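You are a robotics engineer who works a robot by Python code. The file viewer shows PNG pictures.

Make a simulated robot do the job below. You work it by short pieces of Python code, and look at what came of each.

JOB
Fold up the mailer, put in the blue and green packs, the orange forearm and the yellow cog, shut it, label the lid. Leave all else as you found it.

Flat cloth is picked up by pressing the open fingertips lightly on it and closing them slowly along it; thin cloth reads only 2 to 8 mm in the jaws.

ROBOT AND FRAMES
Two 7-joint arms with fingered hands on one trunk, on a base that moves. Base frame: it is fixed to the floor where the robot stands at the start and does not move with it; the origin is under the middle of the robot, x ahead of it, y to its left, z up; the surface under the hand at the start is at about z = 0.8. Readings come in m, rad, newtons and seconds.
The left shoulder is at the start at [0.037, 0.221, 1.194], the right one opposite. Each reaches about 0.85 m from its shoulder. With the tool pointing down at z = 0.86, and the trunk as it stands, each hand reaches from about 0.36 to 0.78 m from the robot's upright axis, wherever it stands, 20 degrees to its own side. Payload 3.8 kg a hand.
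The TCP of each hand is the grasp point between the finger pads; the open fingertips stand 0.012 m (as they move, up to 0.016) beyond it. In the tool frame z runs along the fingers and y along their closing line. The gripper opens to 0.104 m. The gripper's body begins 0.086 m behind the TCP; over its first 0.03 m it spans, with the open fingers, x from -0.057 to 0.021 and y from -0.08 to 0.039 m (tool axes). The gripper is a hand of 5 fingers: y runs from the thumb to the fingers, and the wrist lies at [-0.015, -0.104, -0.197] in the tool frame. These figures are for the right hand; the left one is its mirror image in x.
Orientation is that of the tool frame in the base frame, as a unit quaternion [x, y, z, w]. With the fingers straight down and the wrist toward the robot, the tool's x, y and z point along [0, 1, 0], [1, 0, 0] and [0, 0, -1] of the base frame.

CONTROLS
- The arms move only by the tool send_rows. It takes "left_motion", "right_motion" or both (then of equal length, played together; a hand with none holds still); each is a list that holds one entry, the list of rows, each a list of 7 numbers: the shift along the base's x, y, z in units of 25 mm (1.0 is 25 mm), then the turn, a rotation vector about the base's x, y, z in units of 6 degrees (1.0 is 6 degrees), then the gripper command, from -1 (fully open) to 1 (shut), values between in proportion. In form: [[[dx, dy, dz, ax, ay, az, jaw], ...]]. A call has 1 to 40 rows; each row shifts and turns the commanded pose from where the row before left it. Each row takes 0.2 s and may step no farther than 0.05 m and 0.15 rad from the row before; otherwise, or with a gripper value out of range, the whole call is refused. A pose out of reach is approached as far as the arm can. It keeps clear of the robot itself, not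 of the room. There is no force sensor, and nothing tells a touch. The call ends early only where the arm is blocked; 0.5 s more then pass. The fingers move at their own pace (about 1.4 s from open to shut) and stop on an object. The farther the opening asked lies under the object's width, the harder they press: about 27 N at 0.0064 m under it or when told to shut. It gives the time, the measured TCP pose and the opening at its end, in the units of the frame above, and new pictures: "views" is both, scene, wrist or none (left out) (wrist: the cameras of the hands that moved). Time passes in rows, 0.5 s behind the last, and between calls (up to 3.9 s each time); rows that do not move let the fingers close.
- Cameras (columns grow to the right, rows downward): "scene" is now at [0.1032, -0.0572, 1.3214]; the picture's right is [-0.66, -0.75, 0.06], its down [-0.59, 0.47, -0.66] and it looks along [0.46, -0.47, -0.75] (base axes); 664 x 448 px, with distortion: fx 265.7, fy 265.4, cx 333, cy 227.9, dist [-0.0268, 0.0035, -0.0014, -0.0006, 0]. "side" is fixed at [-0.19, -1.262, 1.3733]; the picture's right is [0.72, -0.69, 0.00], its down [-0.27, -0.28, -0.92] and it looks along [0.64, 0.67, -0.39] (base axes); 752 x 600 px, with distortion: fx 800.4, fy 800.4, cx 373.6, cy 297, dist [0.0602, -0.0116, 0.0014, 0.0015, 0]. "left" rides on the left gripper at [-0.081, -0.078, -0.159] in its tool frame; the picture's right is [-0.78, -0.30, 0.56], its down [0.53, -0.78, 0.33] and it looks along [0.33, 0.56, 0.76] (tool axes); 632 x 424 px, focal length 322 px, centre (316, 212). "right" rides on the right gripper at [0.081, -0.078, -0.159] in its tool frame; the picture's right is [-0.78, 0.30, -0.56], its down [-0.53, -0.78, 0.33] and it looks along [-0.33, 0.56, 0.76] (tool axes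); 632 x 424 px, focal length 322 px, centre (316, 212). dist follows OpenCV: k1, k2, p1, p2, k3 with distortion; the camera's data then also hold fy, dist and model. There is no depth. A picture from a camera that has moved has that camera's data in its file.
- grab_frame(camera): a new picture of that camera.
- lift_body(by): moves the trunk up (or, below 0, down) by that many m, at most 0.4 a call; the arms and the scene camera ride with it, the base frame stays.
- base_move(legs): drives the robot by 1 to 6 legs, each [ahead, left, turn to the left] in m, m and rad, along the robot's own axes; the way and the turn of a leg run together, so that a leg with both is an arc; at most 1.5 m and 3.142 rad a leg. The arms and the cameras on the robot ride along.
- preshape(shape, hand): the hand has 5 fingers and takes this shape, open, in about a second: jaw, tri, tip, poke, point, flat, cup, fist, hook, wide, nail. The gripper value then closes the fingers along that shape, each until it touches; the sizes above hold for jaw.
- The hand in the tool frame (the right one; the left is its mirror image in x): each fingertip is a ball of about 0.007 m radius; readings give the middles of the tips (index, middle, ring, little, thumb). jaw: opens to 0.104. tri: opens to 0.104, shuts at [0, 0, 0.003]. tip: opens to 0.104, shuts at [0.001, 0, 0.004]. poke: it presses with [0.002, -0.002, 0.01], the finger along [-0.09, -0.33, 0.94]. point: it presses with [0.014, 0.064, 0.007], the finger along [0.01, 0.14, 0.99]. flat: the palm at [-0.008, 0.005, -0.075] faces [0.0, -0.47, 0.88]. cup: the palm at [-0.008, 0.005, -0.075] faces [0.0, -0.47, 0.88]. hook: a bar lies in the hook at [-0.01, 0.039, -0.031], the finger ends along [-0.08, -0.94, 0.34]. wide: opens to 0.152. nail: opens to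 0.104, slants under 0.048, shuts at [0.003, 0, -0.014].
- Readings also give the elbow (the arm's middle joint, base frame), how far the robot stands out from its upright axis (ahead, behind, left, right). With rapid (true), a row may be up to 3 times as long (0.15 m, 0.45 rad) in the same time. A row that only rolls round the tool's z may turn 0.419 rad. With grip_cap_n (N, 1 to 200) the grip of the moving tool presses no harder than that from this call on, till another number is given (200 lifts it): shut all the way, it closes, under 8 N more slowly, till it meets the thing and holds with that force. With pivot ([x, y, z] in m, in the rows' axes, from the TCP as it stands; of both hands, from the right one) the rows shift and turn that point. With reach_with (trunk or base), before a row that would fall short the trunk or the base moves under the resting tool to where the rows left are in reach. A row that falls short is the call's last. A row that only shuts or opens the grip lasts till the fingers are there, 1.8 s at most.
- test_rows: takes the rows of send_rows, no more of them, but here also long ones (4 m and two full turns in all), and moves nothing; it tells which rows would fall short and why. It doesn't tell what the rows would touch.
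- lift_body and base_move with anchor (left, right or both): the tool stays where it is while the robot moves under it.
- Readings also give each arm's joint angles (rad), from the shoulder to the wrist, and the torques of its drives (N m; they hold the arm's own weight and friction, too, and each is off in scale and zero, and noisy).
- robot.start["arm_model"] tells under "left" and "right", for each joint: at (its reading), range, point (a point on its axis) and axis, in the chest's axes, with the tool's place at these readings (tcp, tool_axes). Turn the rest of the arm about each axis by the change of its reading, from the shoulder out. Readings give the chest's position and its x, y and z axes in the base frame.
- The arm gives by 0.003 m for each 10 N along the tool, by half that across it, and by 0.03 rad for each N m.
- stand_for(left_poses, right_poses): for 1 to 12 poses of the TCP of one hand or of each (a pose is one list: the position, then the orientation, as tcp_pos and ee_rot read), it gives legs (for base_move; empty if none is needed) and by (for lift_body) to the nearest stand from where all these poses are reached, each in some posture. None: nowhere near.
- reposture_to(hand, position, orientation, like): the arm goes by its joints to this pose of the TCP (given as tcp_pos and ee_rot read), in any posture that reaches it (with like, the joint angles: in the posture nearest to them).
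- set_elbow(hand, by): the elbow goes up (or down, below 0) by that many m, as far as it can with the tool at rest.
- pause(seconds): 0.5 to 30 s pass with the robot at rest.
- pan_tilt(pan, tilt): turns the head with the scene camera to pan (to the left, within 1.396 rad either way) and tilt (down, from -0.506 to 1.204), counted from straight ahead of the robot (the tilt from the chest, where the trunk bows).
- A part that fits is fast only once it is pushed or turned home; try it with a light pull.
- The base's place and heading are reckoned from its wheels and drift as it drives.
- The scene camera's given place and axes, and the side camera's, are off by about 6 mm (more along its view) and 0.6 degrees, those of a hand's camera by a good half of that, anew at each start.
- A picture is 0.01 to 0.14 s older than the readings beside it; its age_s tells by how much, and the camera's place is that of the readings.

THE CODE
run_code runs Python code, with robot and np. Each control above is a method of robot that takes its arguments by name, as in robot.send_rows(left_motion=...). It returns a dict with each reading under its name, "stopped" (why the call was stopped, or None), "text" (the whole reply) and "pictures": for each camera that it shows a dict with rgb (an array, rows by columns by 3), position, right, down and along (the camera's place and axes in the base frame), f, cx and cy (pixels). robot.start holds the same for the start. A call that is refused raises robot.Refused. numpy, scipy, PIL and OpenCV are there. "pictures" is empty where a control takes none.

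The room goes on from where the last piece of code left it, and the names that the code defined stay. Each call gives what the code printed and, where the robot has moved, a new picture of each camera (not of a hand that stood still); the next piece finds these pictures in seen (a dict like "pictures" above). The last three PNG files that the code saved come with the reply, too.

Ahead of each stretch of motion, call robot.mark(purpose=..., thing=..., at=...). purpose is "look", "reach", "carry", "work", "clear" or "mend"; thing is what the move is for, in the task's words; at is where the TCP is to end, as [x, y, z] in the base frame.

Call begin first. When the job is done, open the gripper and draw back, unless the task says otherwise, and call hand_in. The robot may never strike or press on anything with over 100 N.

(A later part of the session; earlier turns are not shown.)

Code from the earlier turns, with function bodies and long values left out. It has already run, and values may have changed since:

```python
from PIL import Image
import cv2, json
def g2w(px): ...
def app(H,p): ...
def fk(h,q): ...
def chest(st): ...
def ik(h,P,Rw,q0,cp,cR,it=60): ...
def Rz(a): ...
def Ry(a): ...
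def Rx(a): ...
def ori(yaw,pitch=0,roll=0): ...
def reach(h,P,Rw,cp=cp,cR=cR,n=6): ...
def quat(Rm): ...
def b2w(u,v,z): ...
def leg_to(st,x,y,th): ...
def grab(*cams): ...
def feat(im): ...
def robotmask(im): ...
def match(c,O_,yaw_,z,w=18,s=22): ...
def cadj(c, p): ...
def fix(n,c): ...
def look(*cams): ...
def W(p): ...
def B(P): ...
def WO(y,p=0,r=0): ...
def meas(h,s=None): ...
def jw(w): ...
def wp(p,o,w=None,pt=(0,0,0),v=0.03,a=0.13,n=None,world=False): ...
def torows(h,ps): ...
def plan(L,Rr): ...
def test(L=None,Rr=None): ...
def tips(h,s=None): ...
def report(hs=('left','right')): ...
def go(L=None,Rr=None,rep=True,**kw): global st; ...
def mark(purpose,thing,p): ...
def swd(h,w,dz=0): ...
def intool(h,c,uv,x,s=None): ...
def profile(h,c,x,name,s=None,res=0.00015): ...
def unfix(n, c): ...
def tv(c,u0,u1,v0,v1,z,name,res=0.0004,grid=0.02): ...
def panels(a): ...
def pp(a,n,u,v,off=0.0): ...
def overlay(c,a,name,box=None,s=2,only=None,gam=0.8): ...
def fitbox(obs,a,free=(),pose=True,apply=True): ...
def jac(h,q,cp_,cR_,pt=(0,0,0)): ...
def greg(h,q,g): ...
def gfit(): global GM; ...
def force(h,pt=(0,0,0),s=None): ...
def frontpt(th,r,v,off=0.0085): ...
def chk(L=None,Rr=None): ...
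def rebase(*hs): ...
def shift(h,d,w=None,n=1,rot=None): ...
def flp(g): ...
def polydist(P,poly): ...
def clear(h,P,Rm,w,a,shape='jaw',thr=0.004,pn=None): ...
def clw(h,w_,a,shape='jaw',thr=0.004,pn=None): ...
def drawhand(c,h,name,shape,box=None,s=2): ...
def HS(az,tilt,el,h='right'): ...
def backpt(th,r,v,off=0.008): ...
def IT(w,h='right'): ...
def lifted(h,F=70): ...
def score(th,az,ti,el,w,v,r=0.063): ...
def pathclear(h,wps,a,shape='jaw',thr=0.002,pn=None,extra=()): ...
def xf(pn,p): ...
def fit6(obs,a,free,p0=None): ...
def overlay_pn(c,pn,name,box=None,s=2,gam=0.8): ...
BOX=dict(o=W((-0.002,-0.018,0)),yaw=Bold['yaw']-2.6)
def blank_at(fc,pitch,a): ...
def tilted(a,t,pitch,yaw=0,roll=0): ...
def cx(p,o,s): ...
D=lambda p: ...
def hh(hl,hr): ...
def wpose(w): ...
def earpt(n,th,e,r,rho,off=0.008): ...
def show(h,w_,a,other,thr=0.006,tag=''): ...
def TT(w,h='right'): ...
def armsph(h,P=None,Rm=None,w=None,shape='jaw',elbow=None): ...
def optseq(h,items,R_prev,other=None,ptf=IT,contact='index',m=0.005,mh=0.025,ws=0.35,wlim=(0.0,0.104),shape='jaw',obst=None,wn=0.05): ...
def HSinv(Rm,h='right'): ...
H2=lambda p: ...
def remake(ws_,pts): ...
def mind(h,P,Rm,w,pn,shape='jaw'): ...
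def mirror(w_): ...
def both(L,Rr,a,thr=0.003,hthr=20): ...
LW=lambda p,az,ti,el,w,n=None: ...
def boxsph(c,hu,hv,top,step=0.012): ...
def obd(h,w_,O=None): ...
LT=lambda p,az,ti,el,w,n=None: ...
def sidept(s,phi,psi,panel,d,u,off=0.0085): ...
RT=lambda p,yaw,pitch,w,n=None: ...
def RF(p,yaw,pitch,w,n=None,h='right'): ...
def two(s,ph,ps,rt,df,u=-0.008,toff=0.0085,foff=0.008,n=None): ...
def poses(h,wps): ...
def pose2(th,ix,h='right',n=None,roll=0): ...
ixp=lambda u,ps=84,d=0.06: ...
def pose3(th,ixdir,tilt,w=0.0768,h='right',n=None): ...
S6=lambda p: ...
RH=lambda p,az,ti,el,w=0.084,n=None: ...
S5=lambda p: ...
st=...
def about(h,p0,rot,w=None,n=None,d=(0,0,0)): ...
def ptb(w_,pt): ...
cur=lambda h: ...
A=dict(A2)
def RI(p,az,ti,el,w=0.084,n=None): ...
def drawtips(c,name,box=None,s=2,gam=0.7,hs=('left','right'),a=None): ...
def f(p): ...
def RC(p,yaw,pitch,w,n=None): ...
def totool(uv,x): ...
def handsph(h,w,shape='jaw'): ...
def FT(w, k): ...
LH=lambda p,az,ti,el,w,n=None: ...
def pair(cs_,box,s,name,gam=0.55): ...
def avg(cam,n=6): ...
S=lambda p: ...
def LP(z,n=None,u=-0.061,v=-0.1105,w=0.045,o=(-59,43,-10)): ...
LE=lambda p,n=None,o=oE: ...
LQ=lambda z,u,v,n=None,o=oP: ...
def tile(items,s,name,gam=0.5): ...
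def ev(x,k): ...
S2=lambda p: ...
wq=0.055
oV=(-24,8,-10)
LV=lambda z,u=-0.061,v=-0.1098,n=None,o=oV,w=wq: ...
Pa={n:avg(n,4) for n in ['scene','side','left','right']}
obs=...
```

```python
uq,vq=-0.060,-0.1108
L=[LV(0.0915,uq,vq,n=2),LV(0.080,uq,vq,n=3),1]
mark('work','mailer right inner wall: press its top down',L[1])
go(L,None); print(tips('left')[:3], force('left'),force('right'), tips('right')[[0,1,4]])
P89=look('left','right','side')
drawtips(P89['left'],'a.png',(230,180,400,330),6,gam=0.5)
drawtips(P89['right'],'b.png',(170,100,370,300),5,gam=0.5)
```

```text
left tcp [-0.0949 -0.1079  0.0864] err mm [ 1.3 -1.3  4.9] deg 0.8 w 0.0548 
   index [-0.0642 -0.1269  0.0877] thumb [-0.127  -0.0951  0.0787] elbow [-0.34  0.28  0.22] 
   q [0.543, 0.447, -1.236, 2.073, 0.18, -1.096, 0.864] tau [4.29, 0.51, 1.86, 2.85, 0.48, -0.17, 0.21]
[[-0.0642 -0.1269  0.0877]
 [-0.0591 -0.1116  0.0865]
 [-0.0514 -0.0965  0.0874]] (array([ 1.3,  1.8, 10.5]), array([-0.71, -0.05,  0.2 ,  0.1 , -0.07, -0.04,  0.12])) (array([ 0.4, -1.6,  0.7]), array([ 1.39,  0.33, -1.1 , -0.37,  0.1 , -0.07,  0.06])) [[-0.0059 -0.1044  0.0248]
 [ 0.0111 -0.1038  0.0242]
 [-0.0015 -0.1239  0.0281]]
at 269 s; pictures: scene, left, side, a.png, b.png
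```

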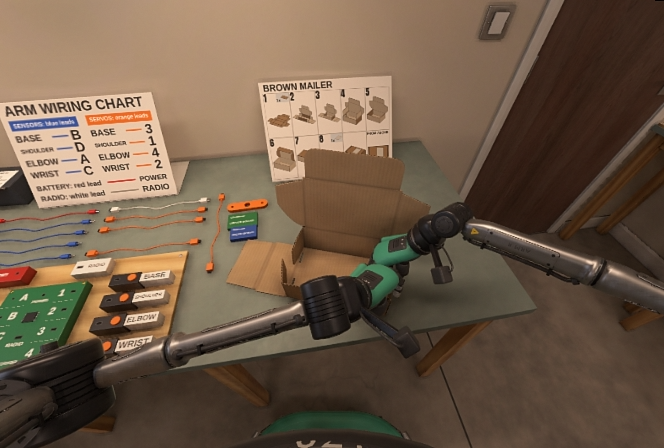

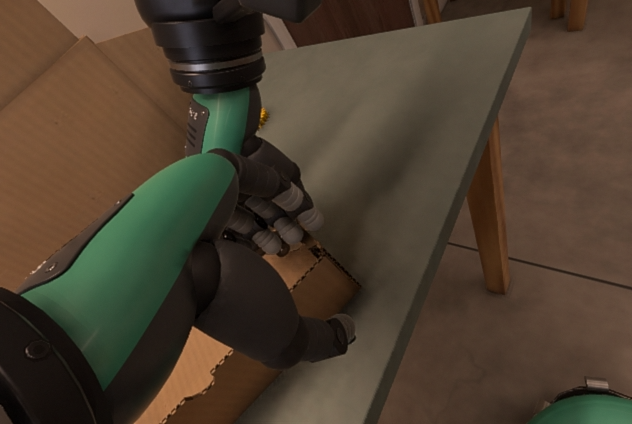

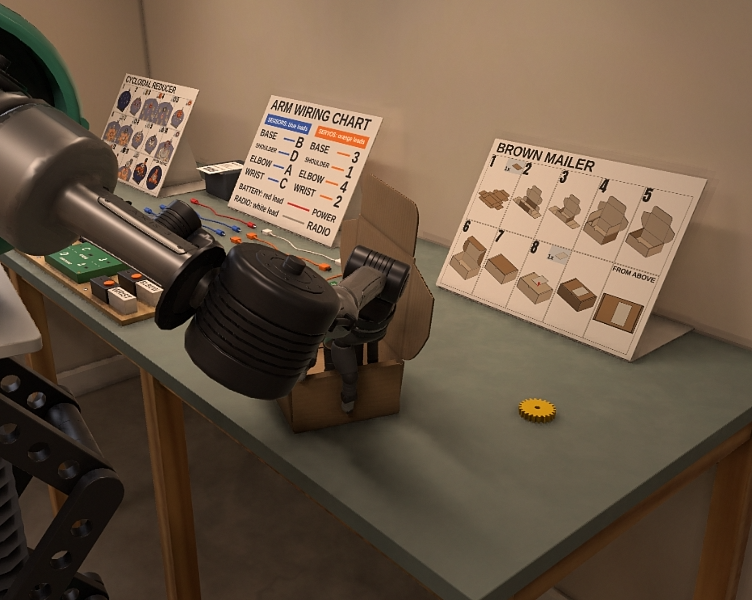

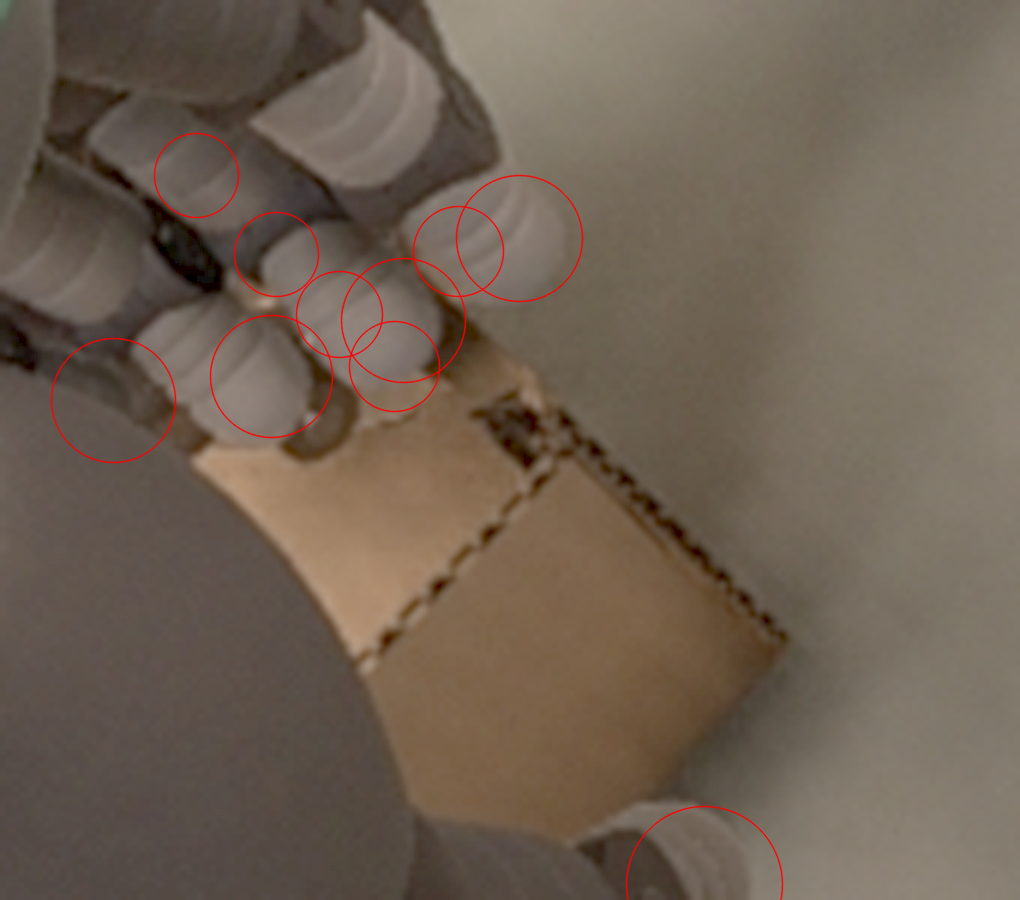

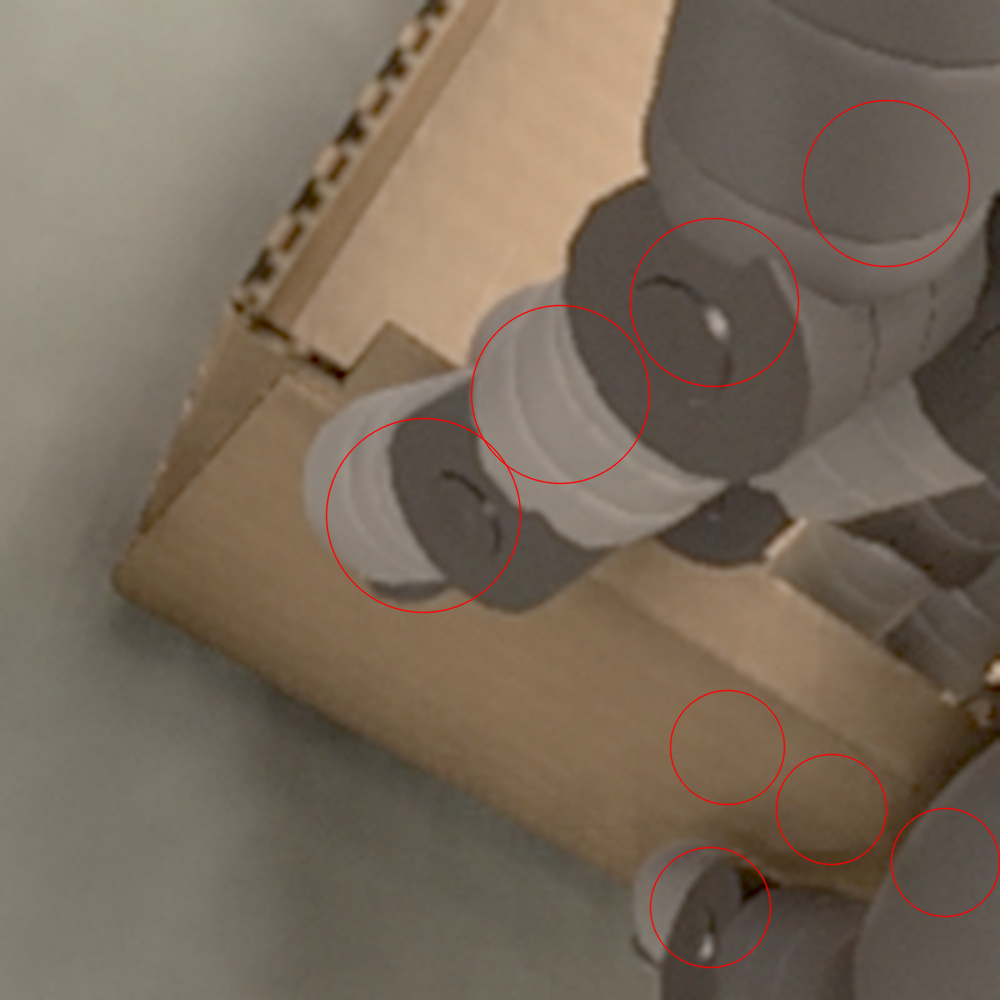

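```python
go([LV(0.071,uq-0.001,vq+0.0008,n=3),1],None); print(tips('left')[:3], force('left'),force('right'), tips('right')[[0,1,4]]); print(st['text'][-200:], st['left_fingertips'])
P90=look('left','right','side')
pair([P89['left'],P90['left']],(260,210,380,310),5,'a.png',gam=0.5)
pair([P89['right'],P90['right']],(180,110,340,290),4,'b.png',gam=0.5)
pair([P89['side'],P90['side']],(270,340,420,450),4,'c.png',gam=0.5)
```

```text
left tcp [-0.0941 -0.1076  0.0855] err mm [ 3.1 -1.8 13. ] deg 2.0 w 0.055 
   index [-0.0634 -0.1264  0.0877] thumb [-0.1258 -0.0946  0.0754] elbow [-0.35  0.28  0.21] 
   q [0.524, 0.456, -1.236, 2.077, 0.143, -1.07, 0.876] tau [0.23, 4.02, -1.31, -2.62, 1.23, -1.84, 0.12]
[[-0.0634 -0.1264  0.0877]
 [-0.0601 -0.112   0.0861]
 [-0.0508 -0.0959  0.0873]] (array([ 0.5,  2.3, 24.2]), array([-0.58, -0.42,  0.54, -0.1 ,  0.  , -0.13,  0.25])) (array([ 2.1, -2.1,  0.3]), array([ 1.53, -0.13, -1.02, -0.65,  0.13, -0.01, -0.01])) [[-0.0072 -0.1046  0.0243]
 [ 0.0098 -0.1039  0.0238]
 [-0.0027 -0.1248  0.0285]]
 out: [0.491, 0.371, 0.384, 0.498]
chest position: [0.0195, -0.3497, 1.2577]
chest axes: [[0.9778, -0.2051, -0.0429], [0.2053, 0.9787, -0.0006], [0.0421, -0.0082, 0.9991]]
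head pan, tilt: [0.0, 0.799] [[-0.0047, 0.0355, 0.0048], [0.0098, 0.0327, 0.0034], [0.0278, 0.0353, -0.0005], [0.0414, 0.0369, -0.0116], [0.0005, -0.0354, 0.0041]]
at 271 s; pictures: scene, side, a.png, b.png, c.png
```

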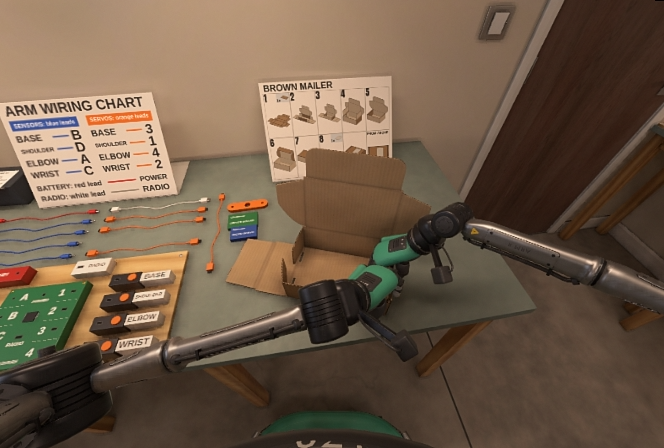

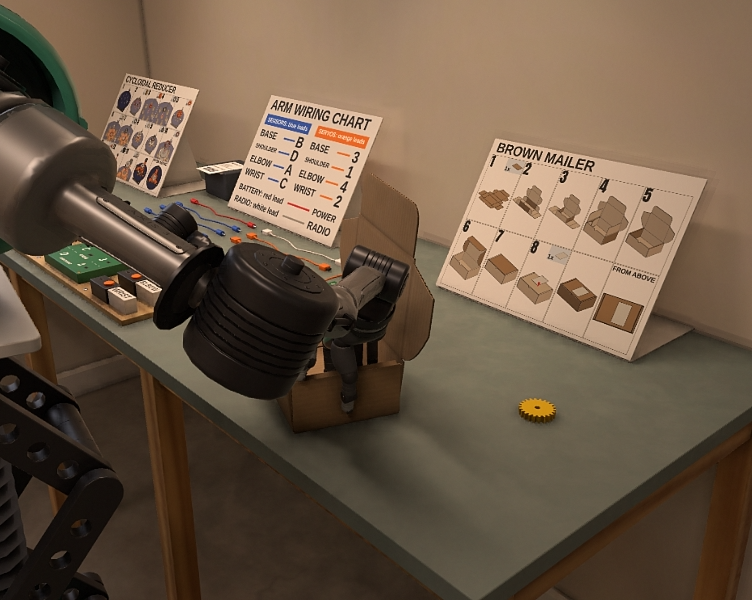

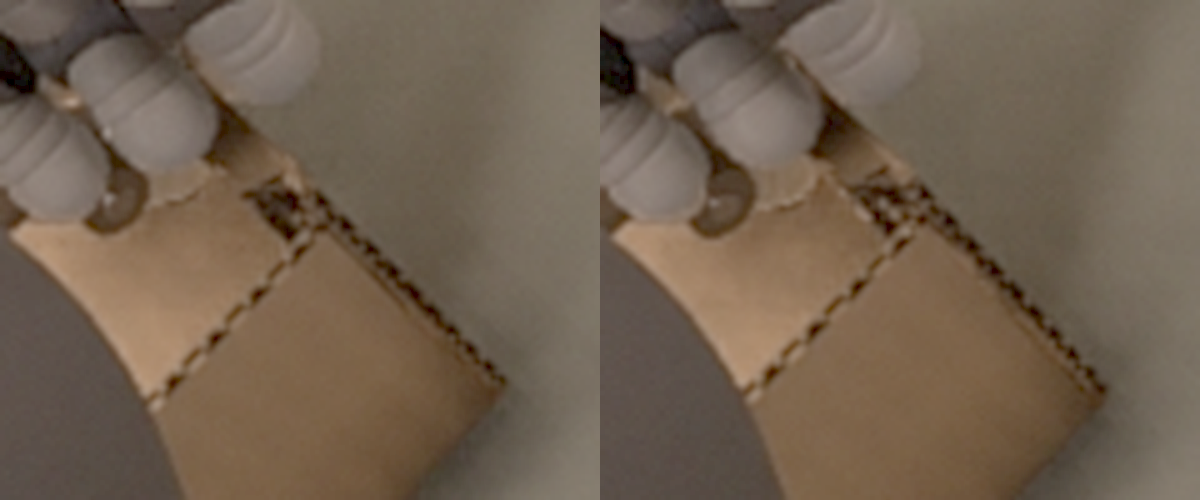

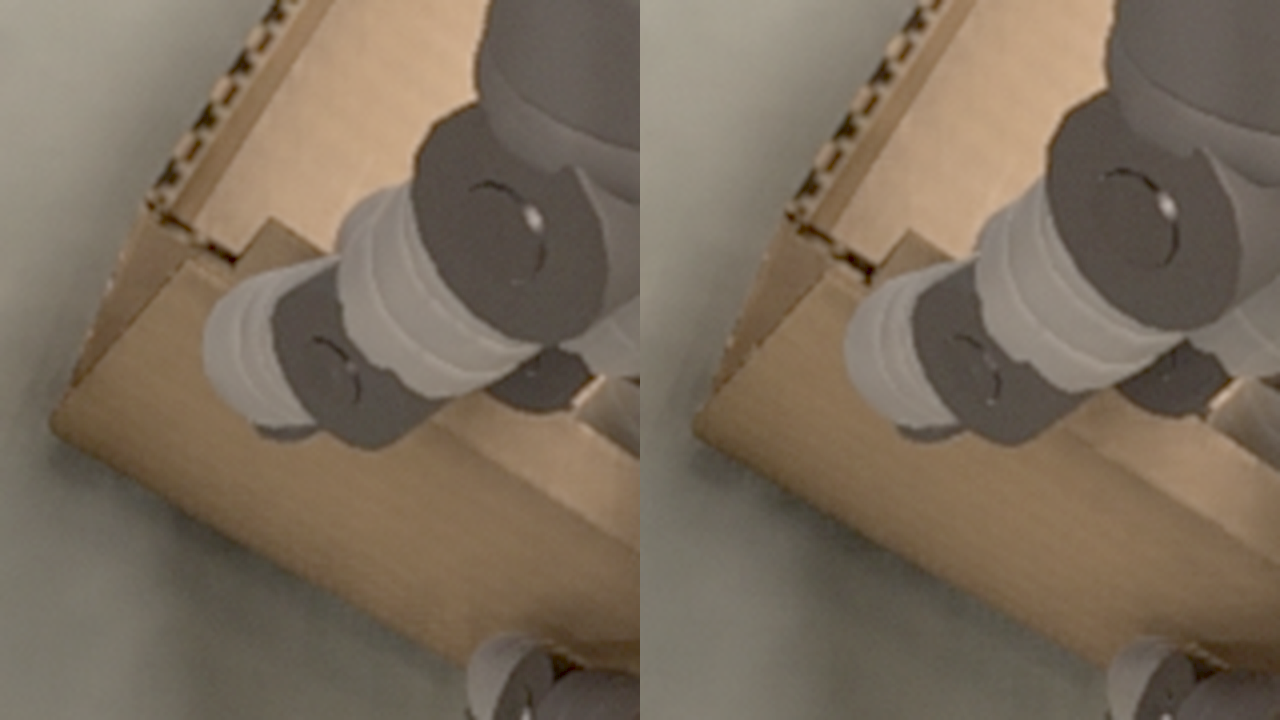

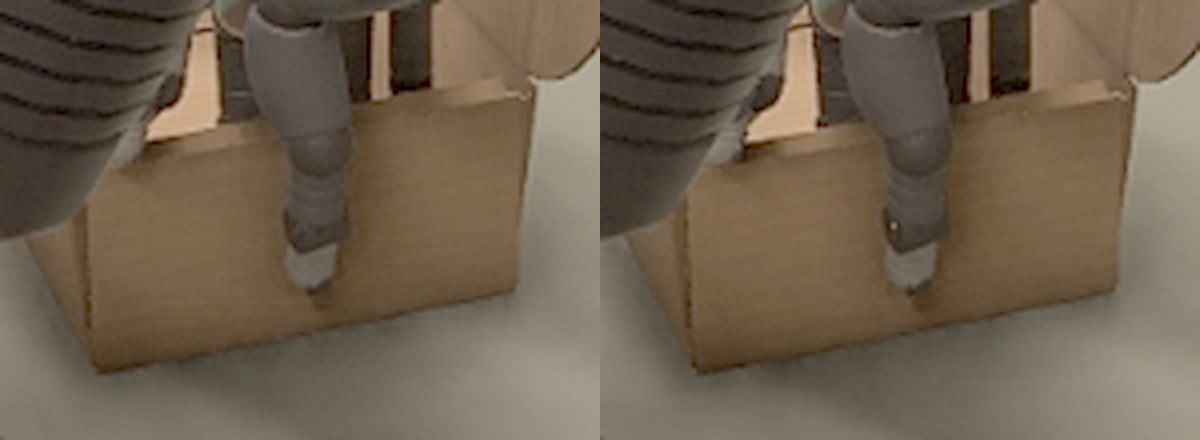

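```python
Rp=shift('right',(0,0,0),0.006)
Ro=shift('right',(0,0.0066,0),0.013,n=3)
mark('work','mailer right inner wall: ease the pinch so the tabs can find their slots',Ro)
go([3,LV(0.079,uq,vq+0.0005,n=3),1],[Ro,4],rep=False)
print(tips('left')[1], force('left')[0],force('right')[0], tips('right')[[0,1,4]],st['right_grip_width'])
P91=look('left','right','side')
pair([P90['left'],P91['left']],(260,210,380,310),5,'a.png',gam=0.5)
pair([P90['right'],P91['right']],(180,110,340,290),4,'b.png',gam=0.5)
pair([P90['side'],P91['side']],(270,340,420,450),4,'c.png',gam=0.5)
```

```text
[-0.0595 -0.1103  0.0853] [-0.4  3.1 14.3] [-0.4 -6.9  4.9] [[-0.0084 -0.1012  0.0251]
 [ 0.0086 -0.1005  0.0245]
 [-0.0023 -0.1248  0.0295]] 0.0145
at 273 s; pictures: scene, right, side, a.png, b.png, c.png
```

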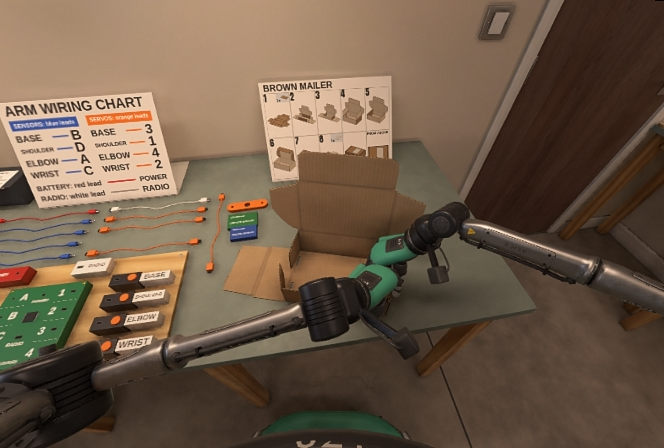

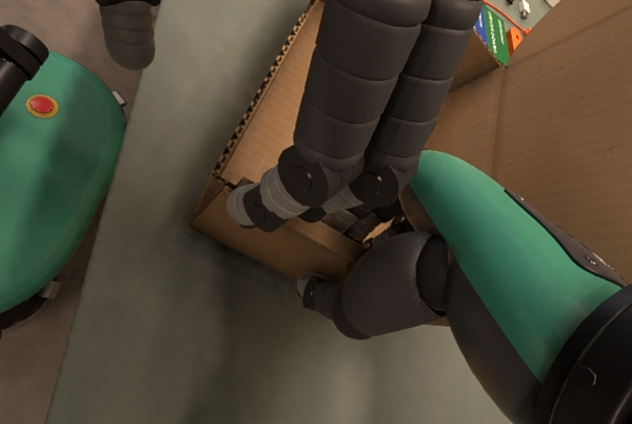

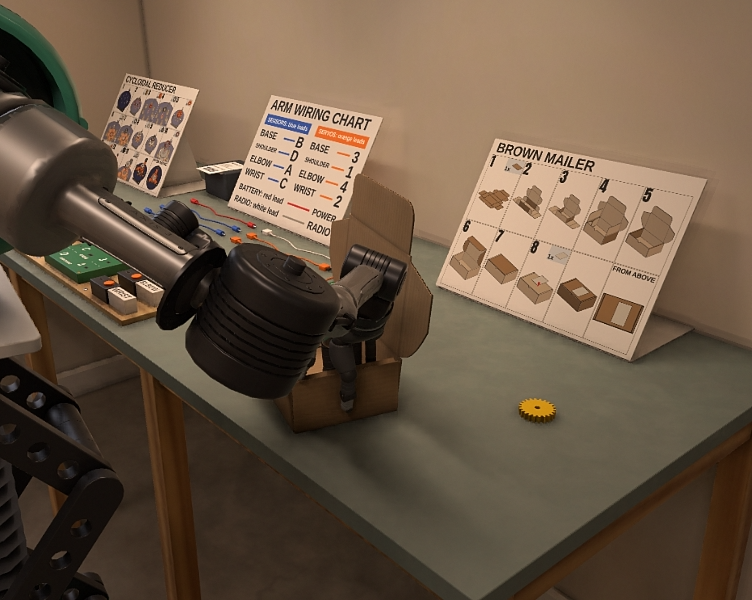

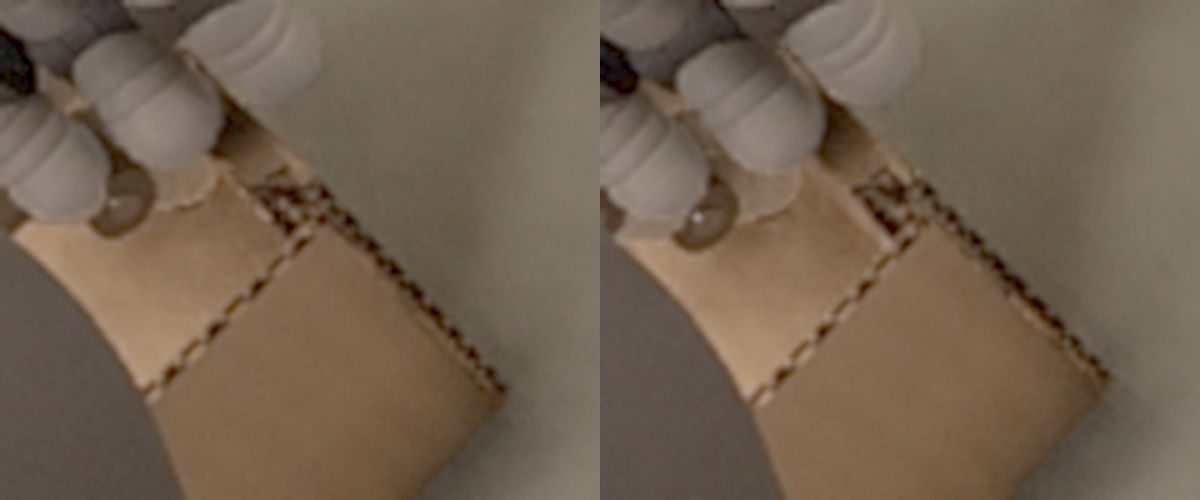

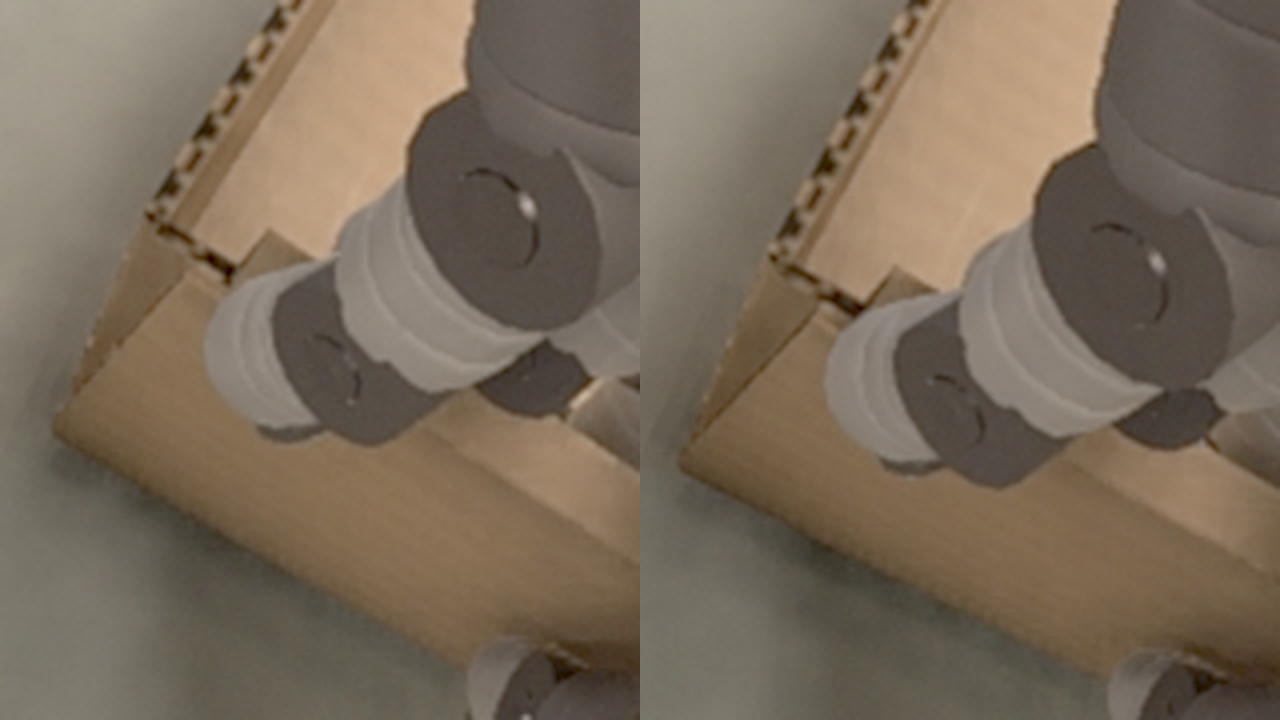

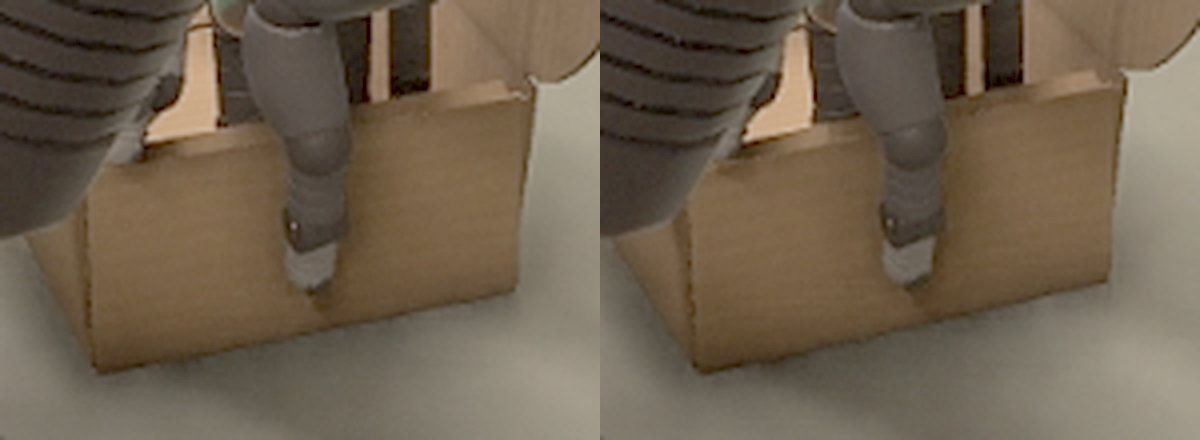

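```python
print(st['right_fingertips'])
Pa={n:avg(n,8) for n in ['left','right','side']}
overlay(Pa['left'],None,'a.png',(295,225,345,275),20,gam=0.45)
overlay(Pa['right'],None,'b.png',(205,160,265,215),18,gam=0.45)
overlay(Pa['side'],None,'c.png',(360,345,420,385),18,gam=0.45)
```

```text
[[0.0055, 0.0127, 0.0031], [-0.0115, 0.0136, 0.0035], [-0.028, 0.0129, 0.0003], [-0.042, 0.0122, -0.0122], [-0.0008, -0.0113, 0.0022]]
at 273 s; pictures: a.png, b.png, c.png
```

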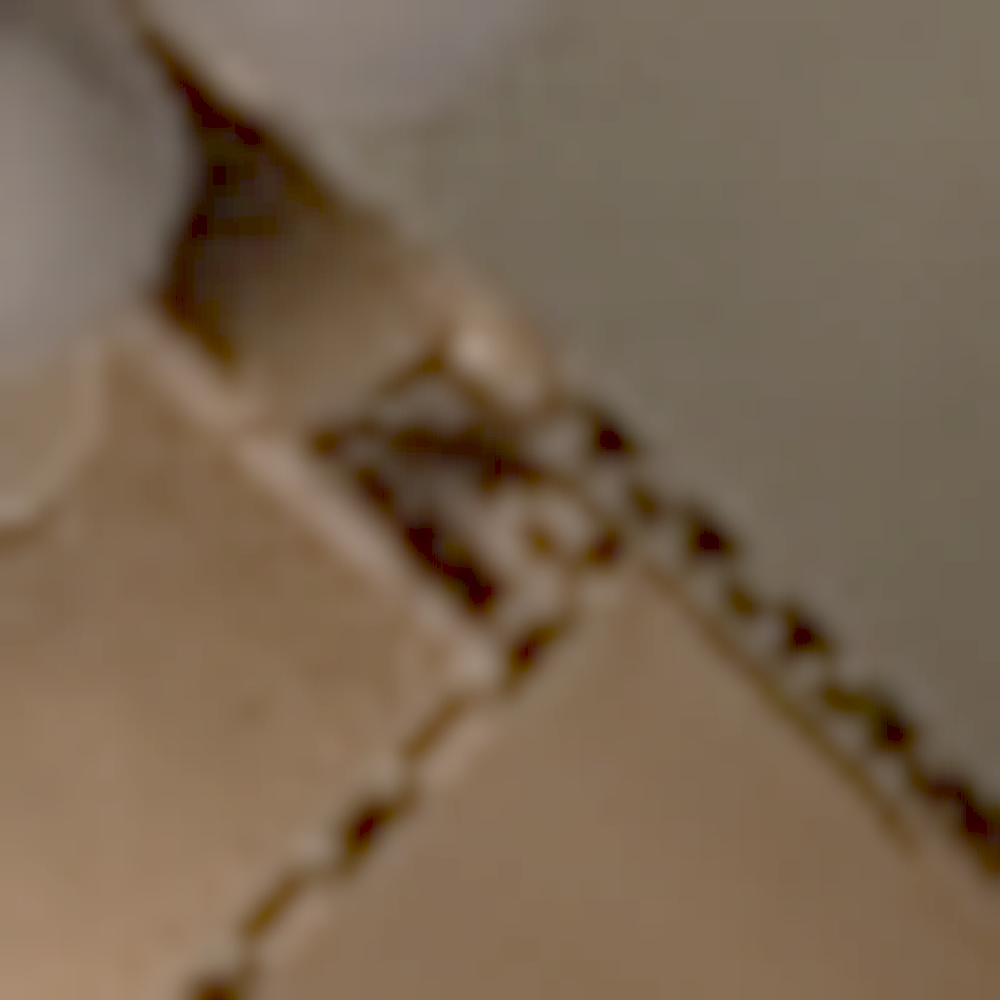

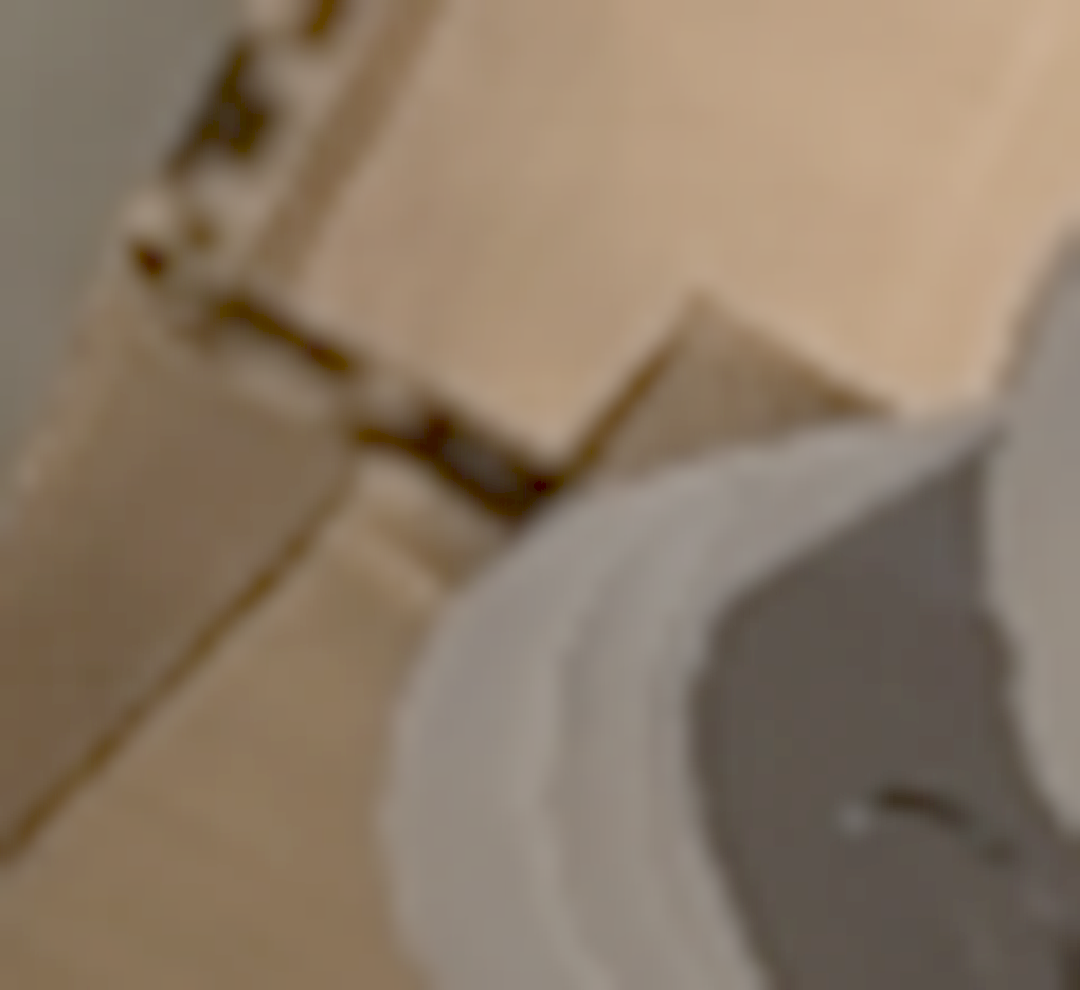

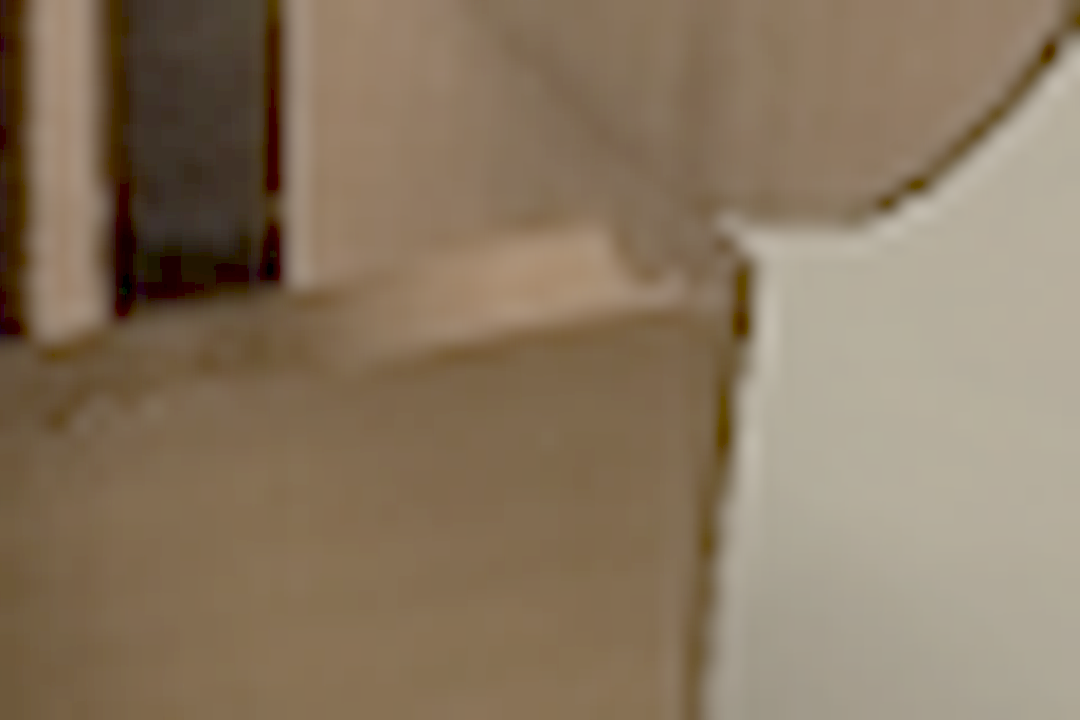

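```python
go(None,[shift('right',(0,0,0),0.019,n=1),2],rep=False)
print(tips('left')[1], force('left')[0],force('right')[0], tips('right')[[0,1,2,4]],st['right_grip_width'],st['right_fingertips'])
P92=look('left','right','side')
pair([P91['left'],P92['left']],(260,200,380,300),5,'a.png',gam=0.5)
pair([P91['right'],P92['right']],(180,110,340,290),4,'b.png',gam=0.5)
pair([P91['side'],P92['side']],(270,340,420,450),4,'c.png',gam=0.5)
```

```text
[-0.0597 -0.1087  0.0851] [-1.4  3.5 13.8] [ 0.8 -3.7  1.4] [[-0.0072 -0.0952  0.0242]
 [ 0.0092 -0.0971  0.024 ]
 [ 0.0261 -0.0942  0.0271]
 [-0.0028 -0.1194  0.0299]] 0.0174 [[0.0049, 0.0153, 0.003], [-0.0115, 0.0136, 0.0035], [-0.0284, 0.0163, 0.0], [-0.0422, 0.016, -0.0117], [0.0002, -0.0094, 0.0009]]
at 274 s; pictures: scene, right, side, a.png, b.png, c.png
```

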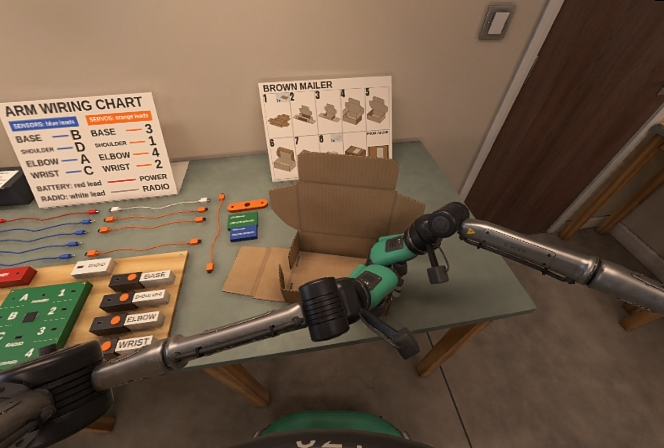

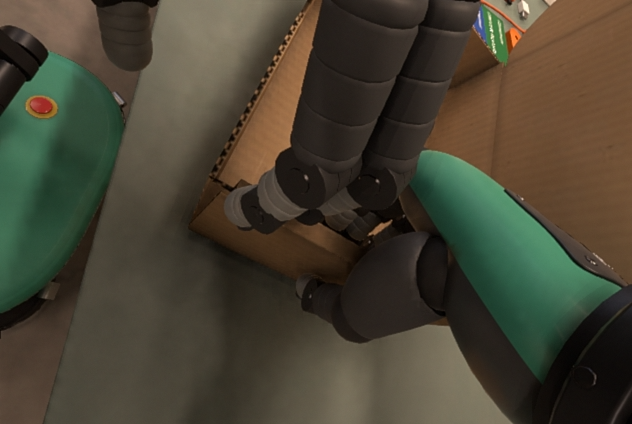

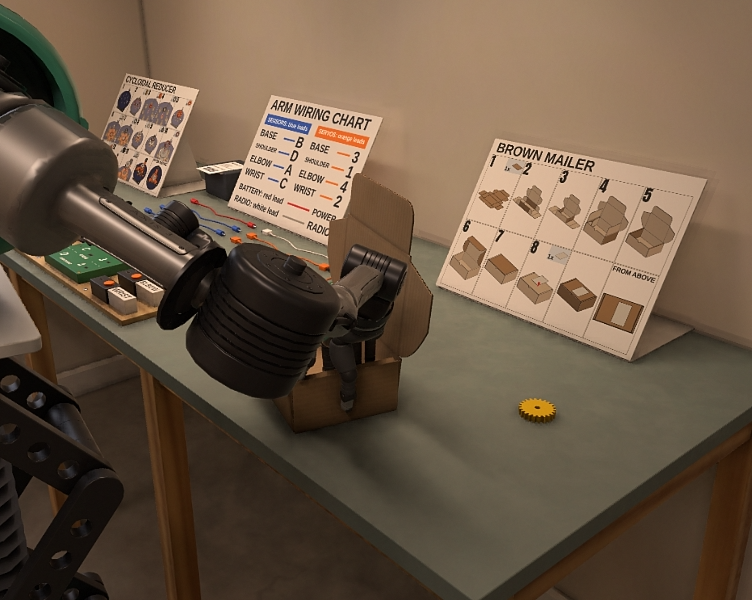

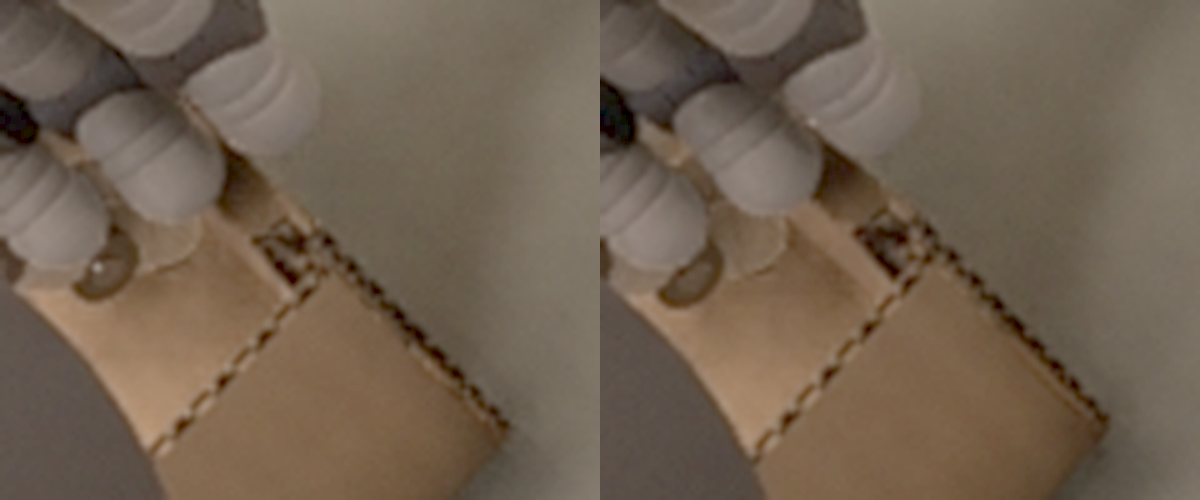

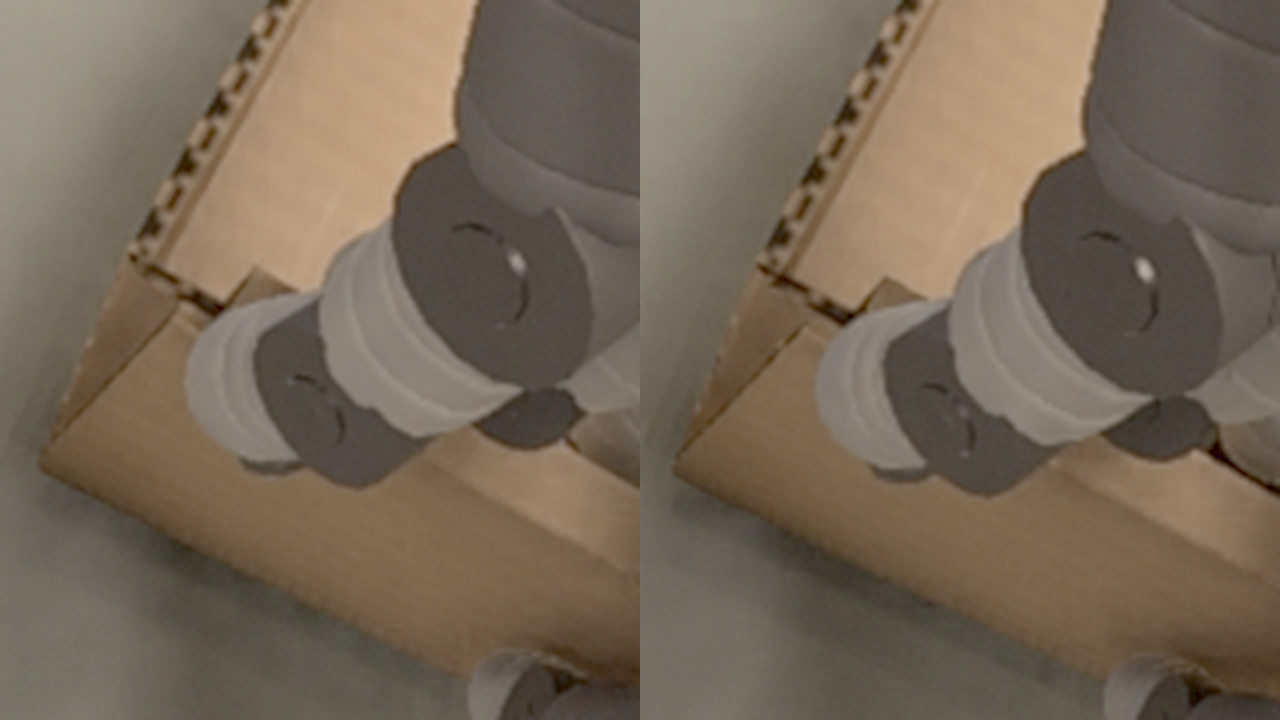

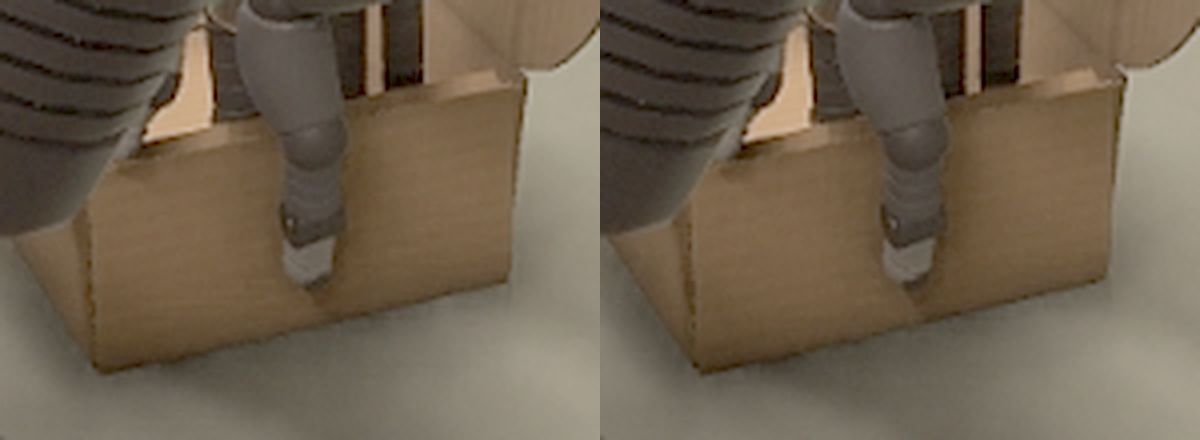

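```python
names=sorted([k for k in globals() if k[0]=='P' and k[1:].isdigit() and isinstance(globals()[k],dict)],key=lambda k:int(k[1:]))
print([(k,list(globals()[k].keys())) for k in names[-22:]])
ims=[]
for k in names[-18:]:
    d=globals()[k]
    if 'side' in d:
        im=np.array(Image.fromarray(d['side']['rgb']).crop((270,330,430,450)).resize((400,300),Image.LANCZOS)); im=(255*(im/255.)**0.55).astype(np.uint8).copy()
        cv2.putText(im,k,(5,290),0,0.8,(255,0,0),2); ims.append(im)
while len(ims)%4: ims.append(np.zeros_like(ims[0]))
Image.fromarray(np.vstack([np.hstack(ims[i:i+4]) for i in range(0,len(ims),4)])).save('a.png')
ims=[]
for k in names[-18:]:
    d=globals()[k]
    if 'right' in d:
        im=np.array(Image.fromarray(d['right']['rgb']).crop((160,90,360,290)).resize((400,400),Image.LANCZOS)); im=(255*(im/255.)**0.55).astype(np.uint8).copy()
        cv2.putText(im,k,(5,390),0,0.8,(255,0,0),2); ims.append(im)
while len(ims)%4: ims.append(np.zeros_like(ims[0]))
Image.fromarray(np.vstack([np.hstack(ims[i:i+4]) for i in range(0,len(ims),4)])).save('b.png')
```

```text
[('P71', ['scene', 'side', 'left', 'right']), ('P72', ['scene', 'side', 'left', 'right']), ('P73', ['scene', 'side', 'left', 'right']), ('P74', ['scene', 'side', 'left', 'right']), ('P75', ['scene', 'side', 'left', 'right']), ('P76', ['scene', 'side', 'left', 'right']), ('P77', ['scene', 'side', 'left', 'right']), ('P78', ['scene', 'side', 'left', 'right']), ('P79', ['scene', 'side', 'left', 'right']), ('P80', ['scene', 'side', 'left', 'right']), ('P81', ['scene', 'side', 'left', 'right']), ('P82', ['scene', 'side', 'left', 'right']), ('P83', ['scene', 'side', 'left', 'right']), ('P84', ['scene', 'side', 'left', 'right']), ('P85', ['scene', 'side', 'left', 'right']), ('P86', ['scene', 'side',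 'left', 'right']), ('P87', ['scene', 'side', 'left', 'right']), ('P88', ['scene', 'side', 'left', 'right']), ('P89', ['left', 'right', 'side']), ('P90', ['left', 'right', 'side']), ('P91', ['left', 'right', 'side']), ('P92', ['left', 'right', 'side'])]
at 274 s; pictures: a.png, b.png
```

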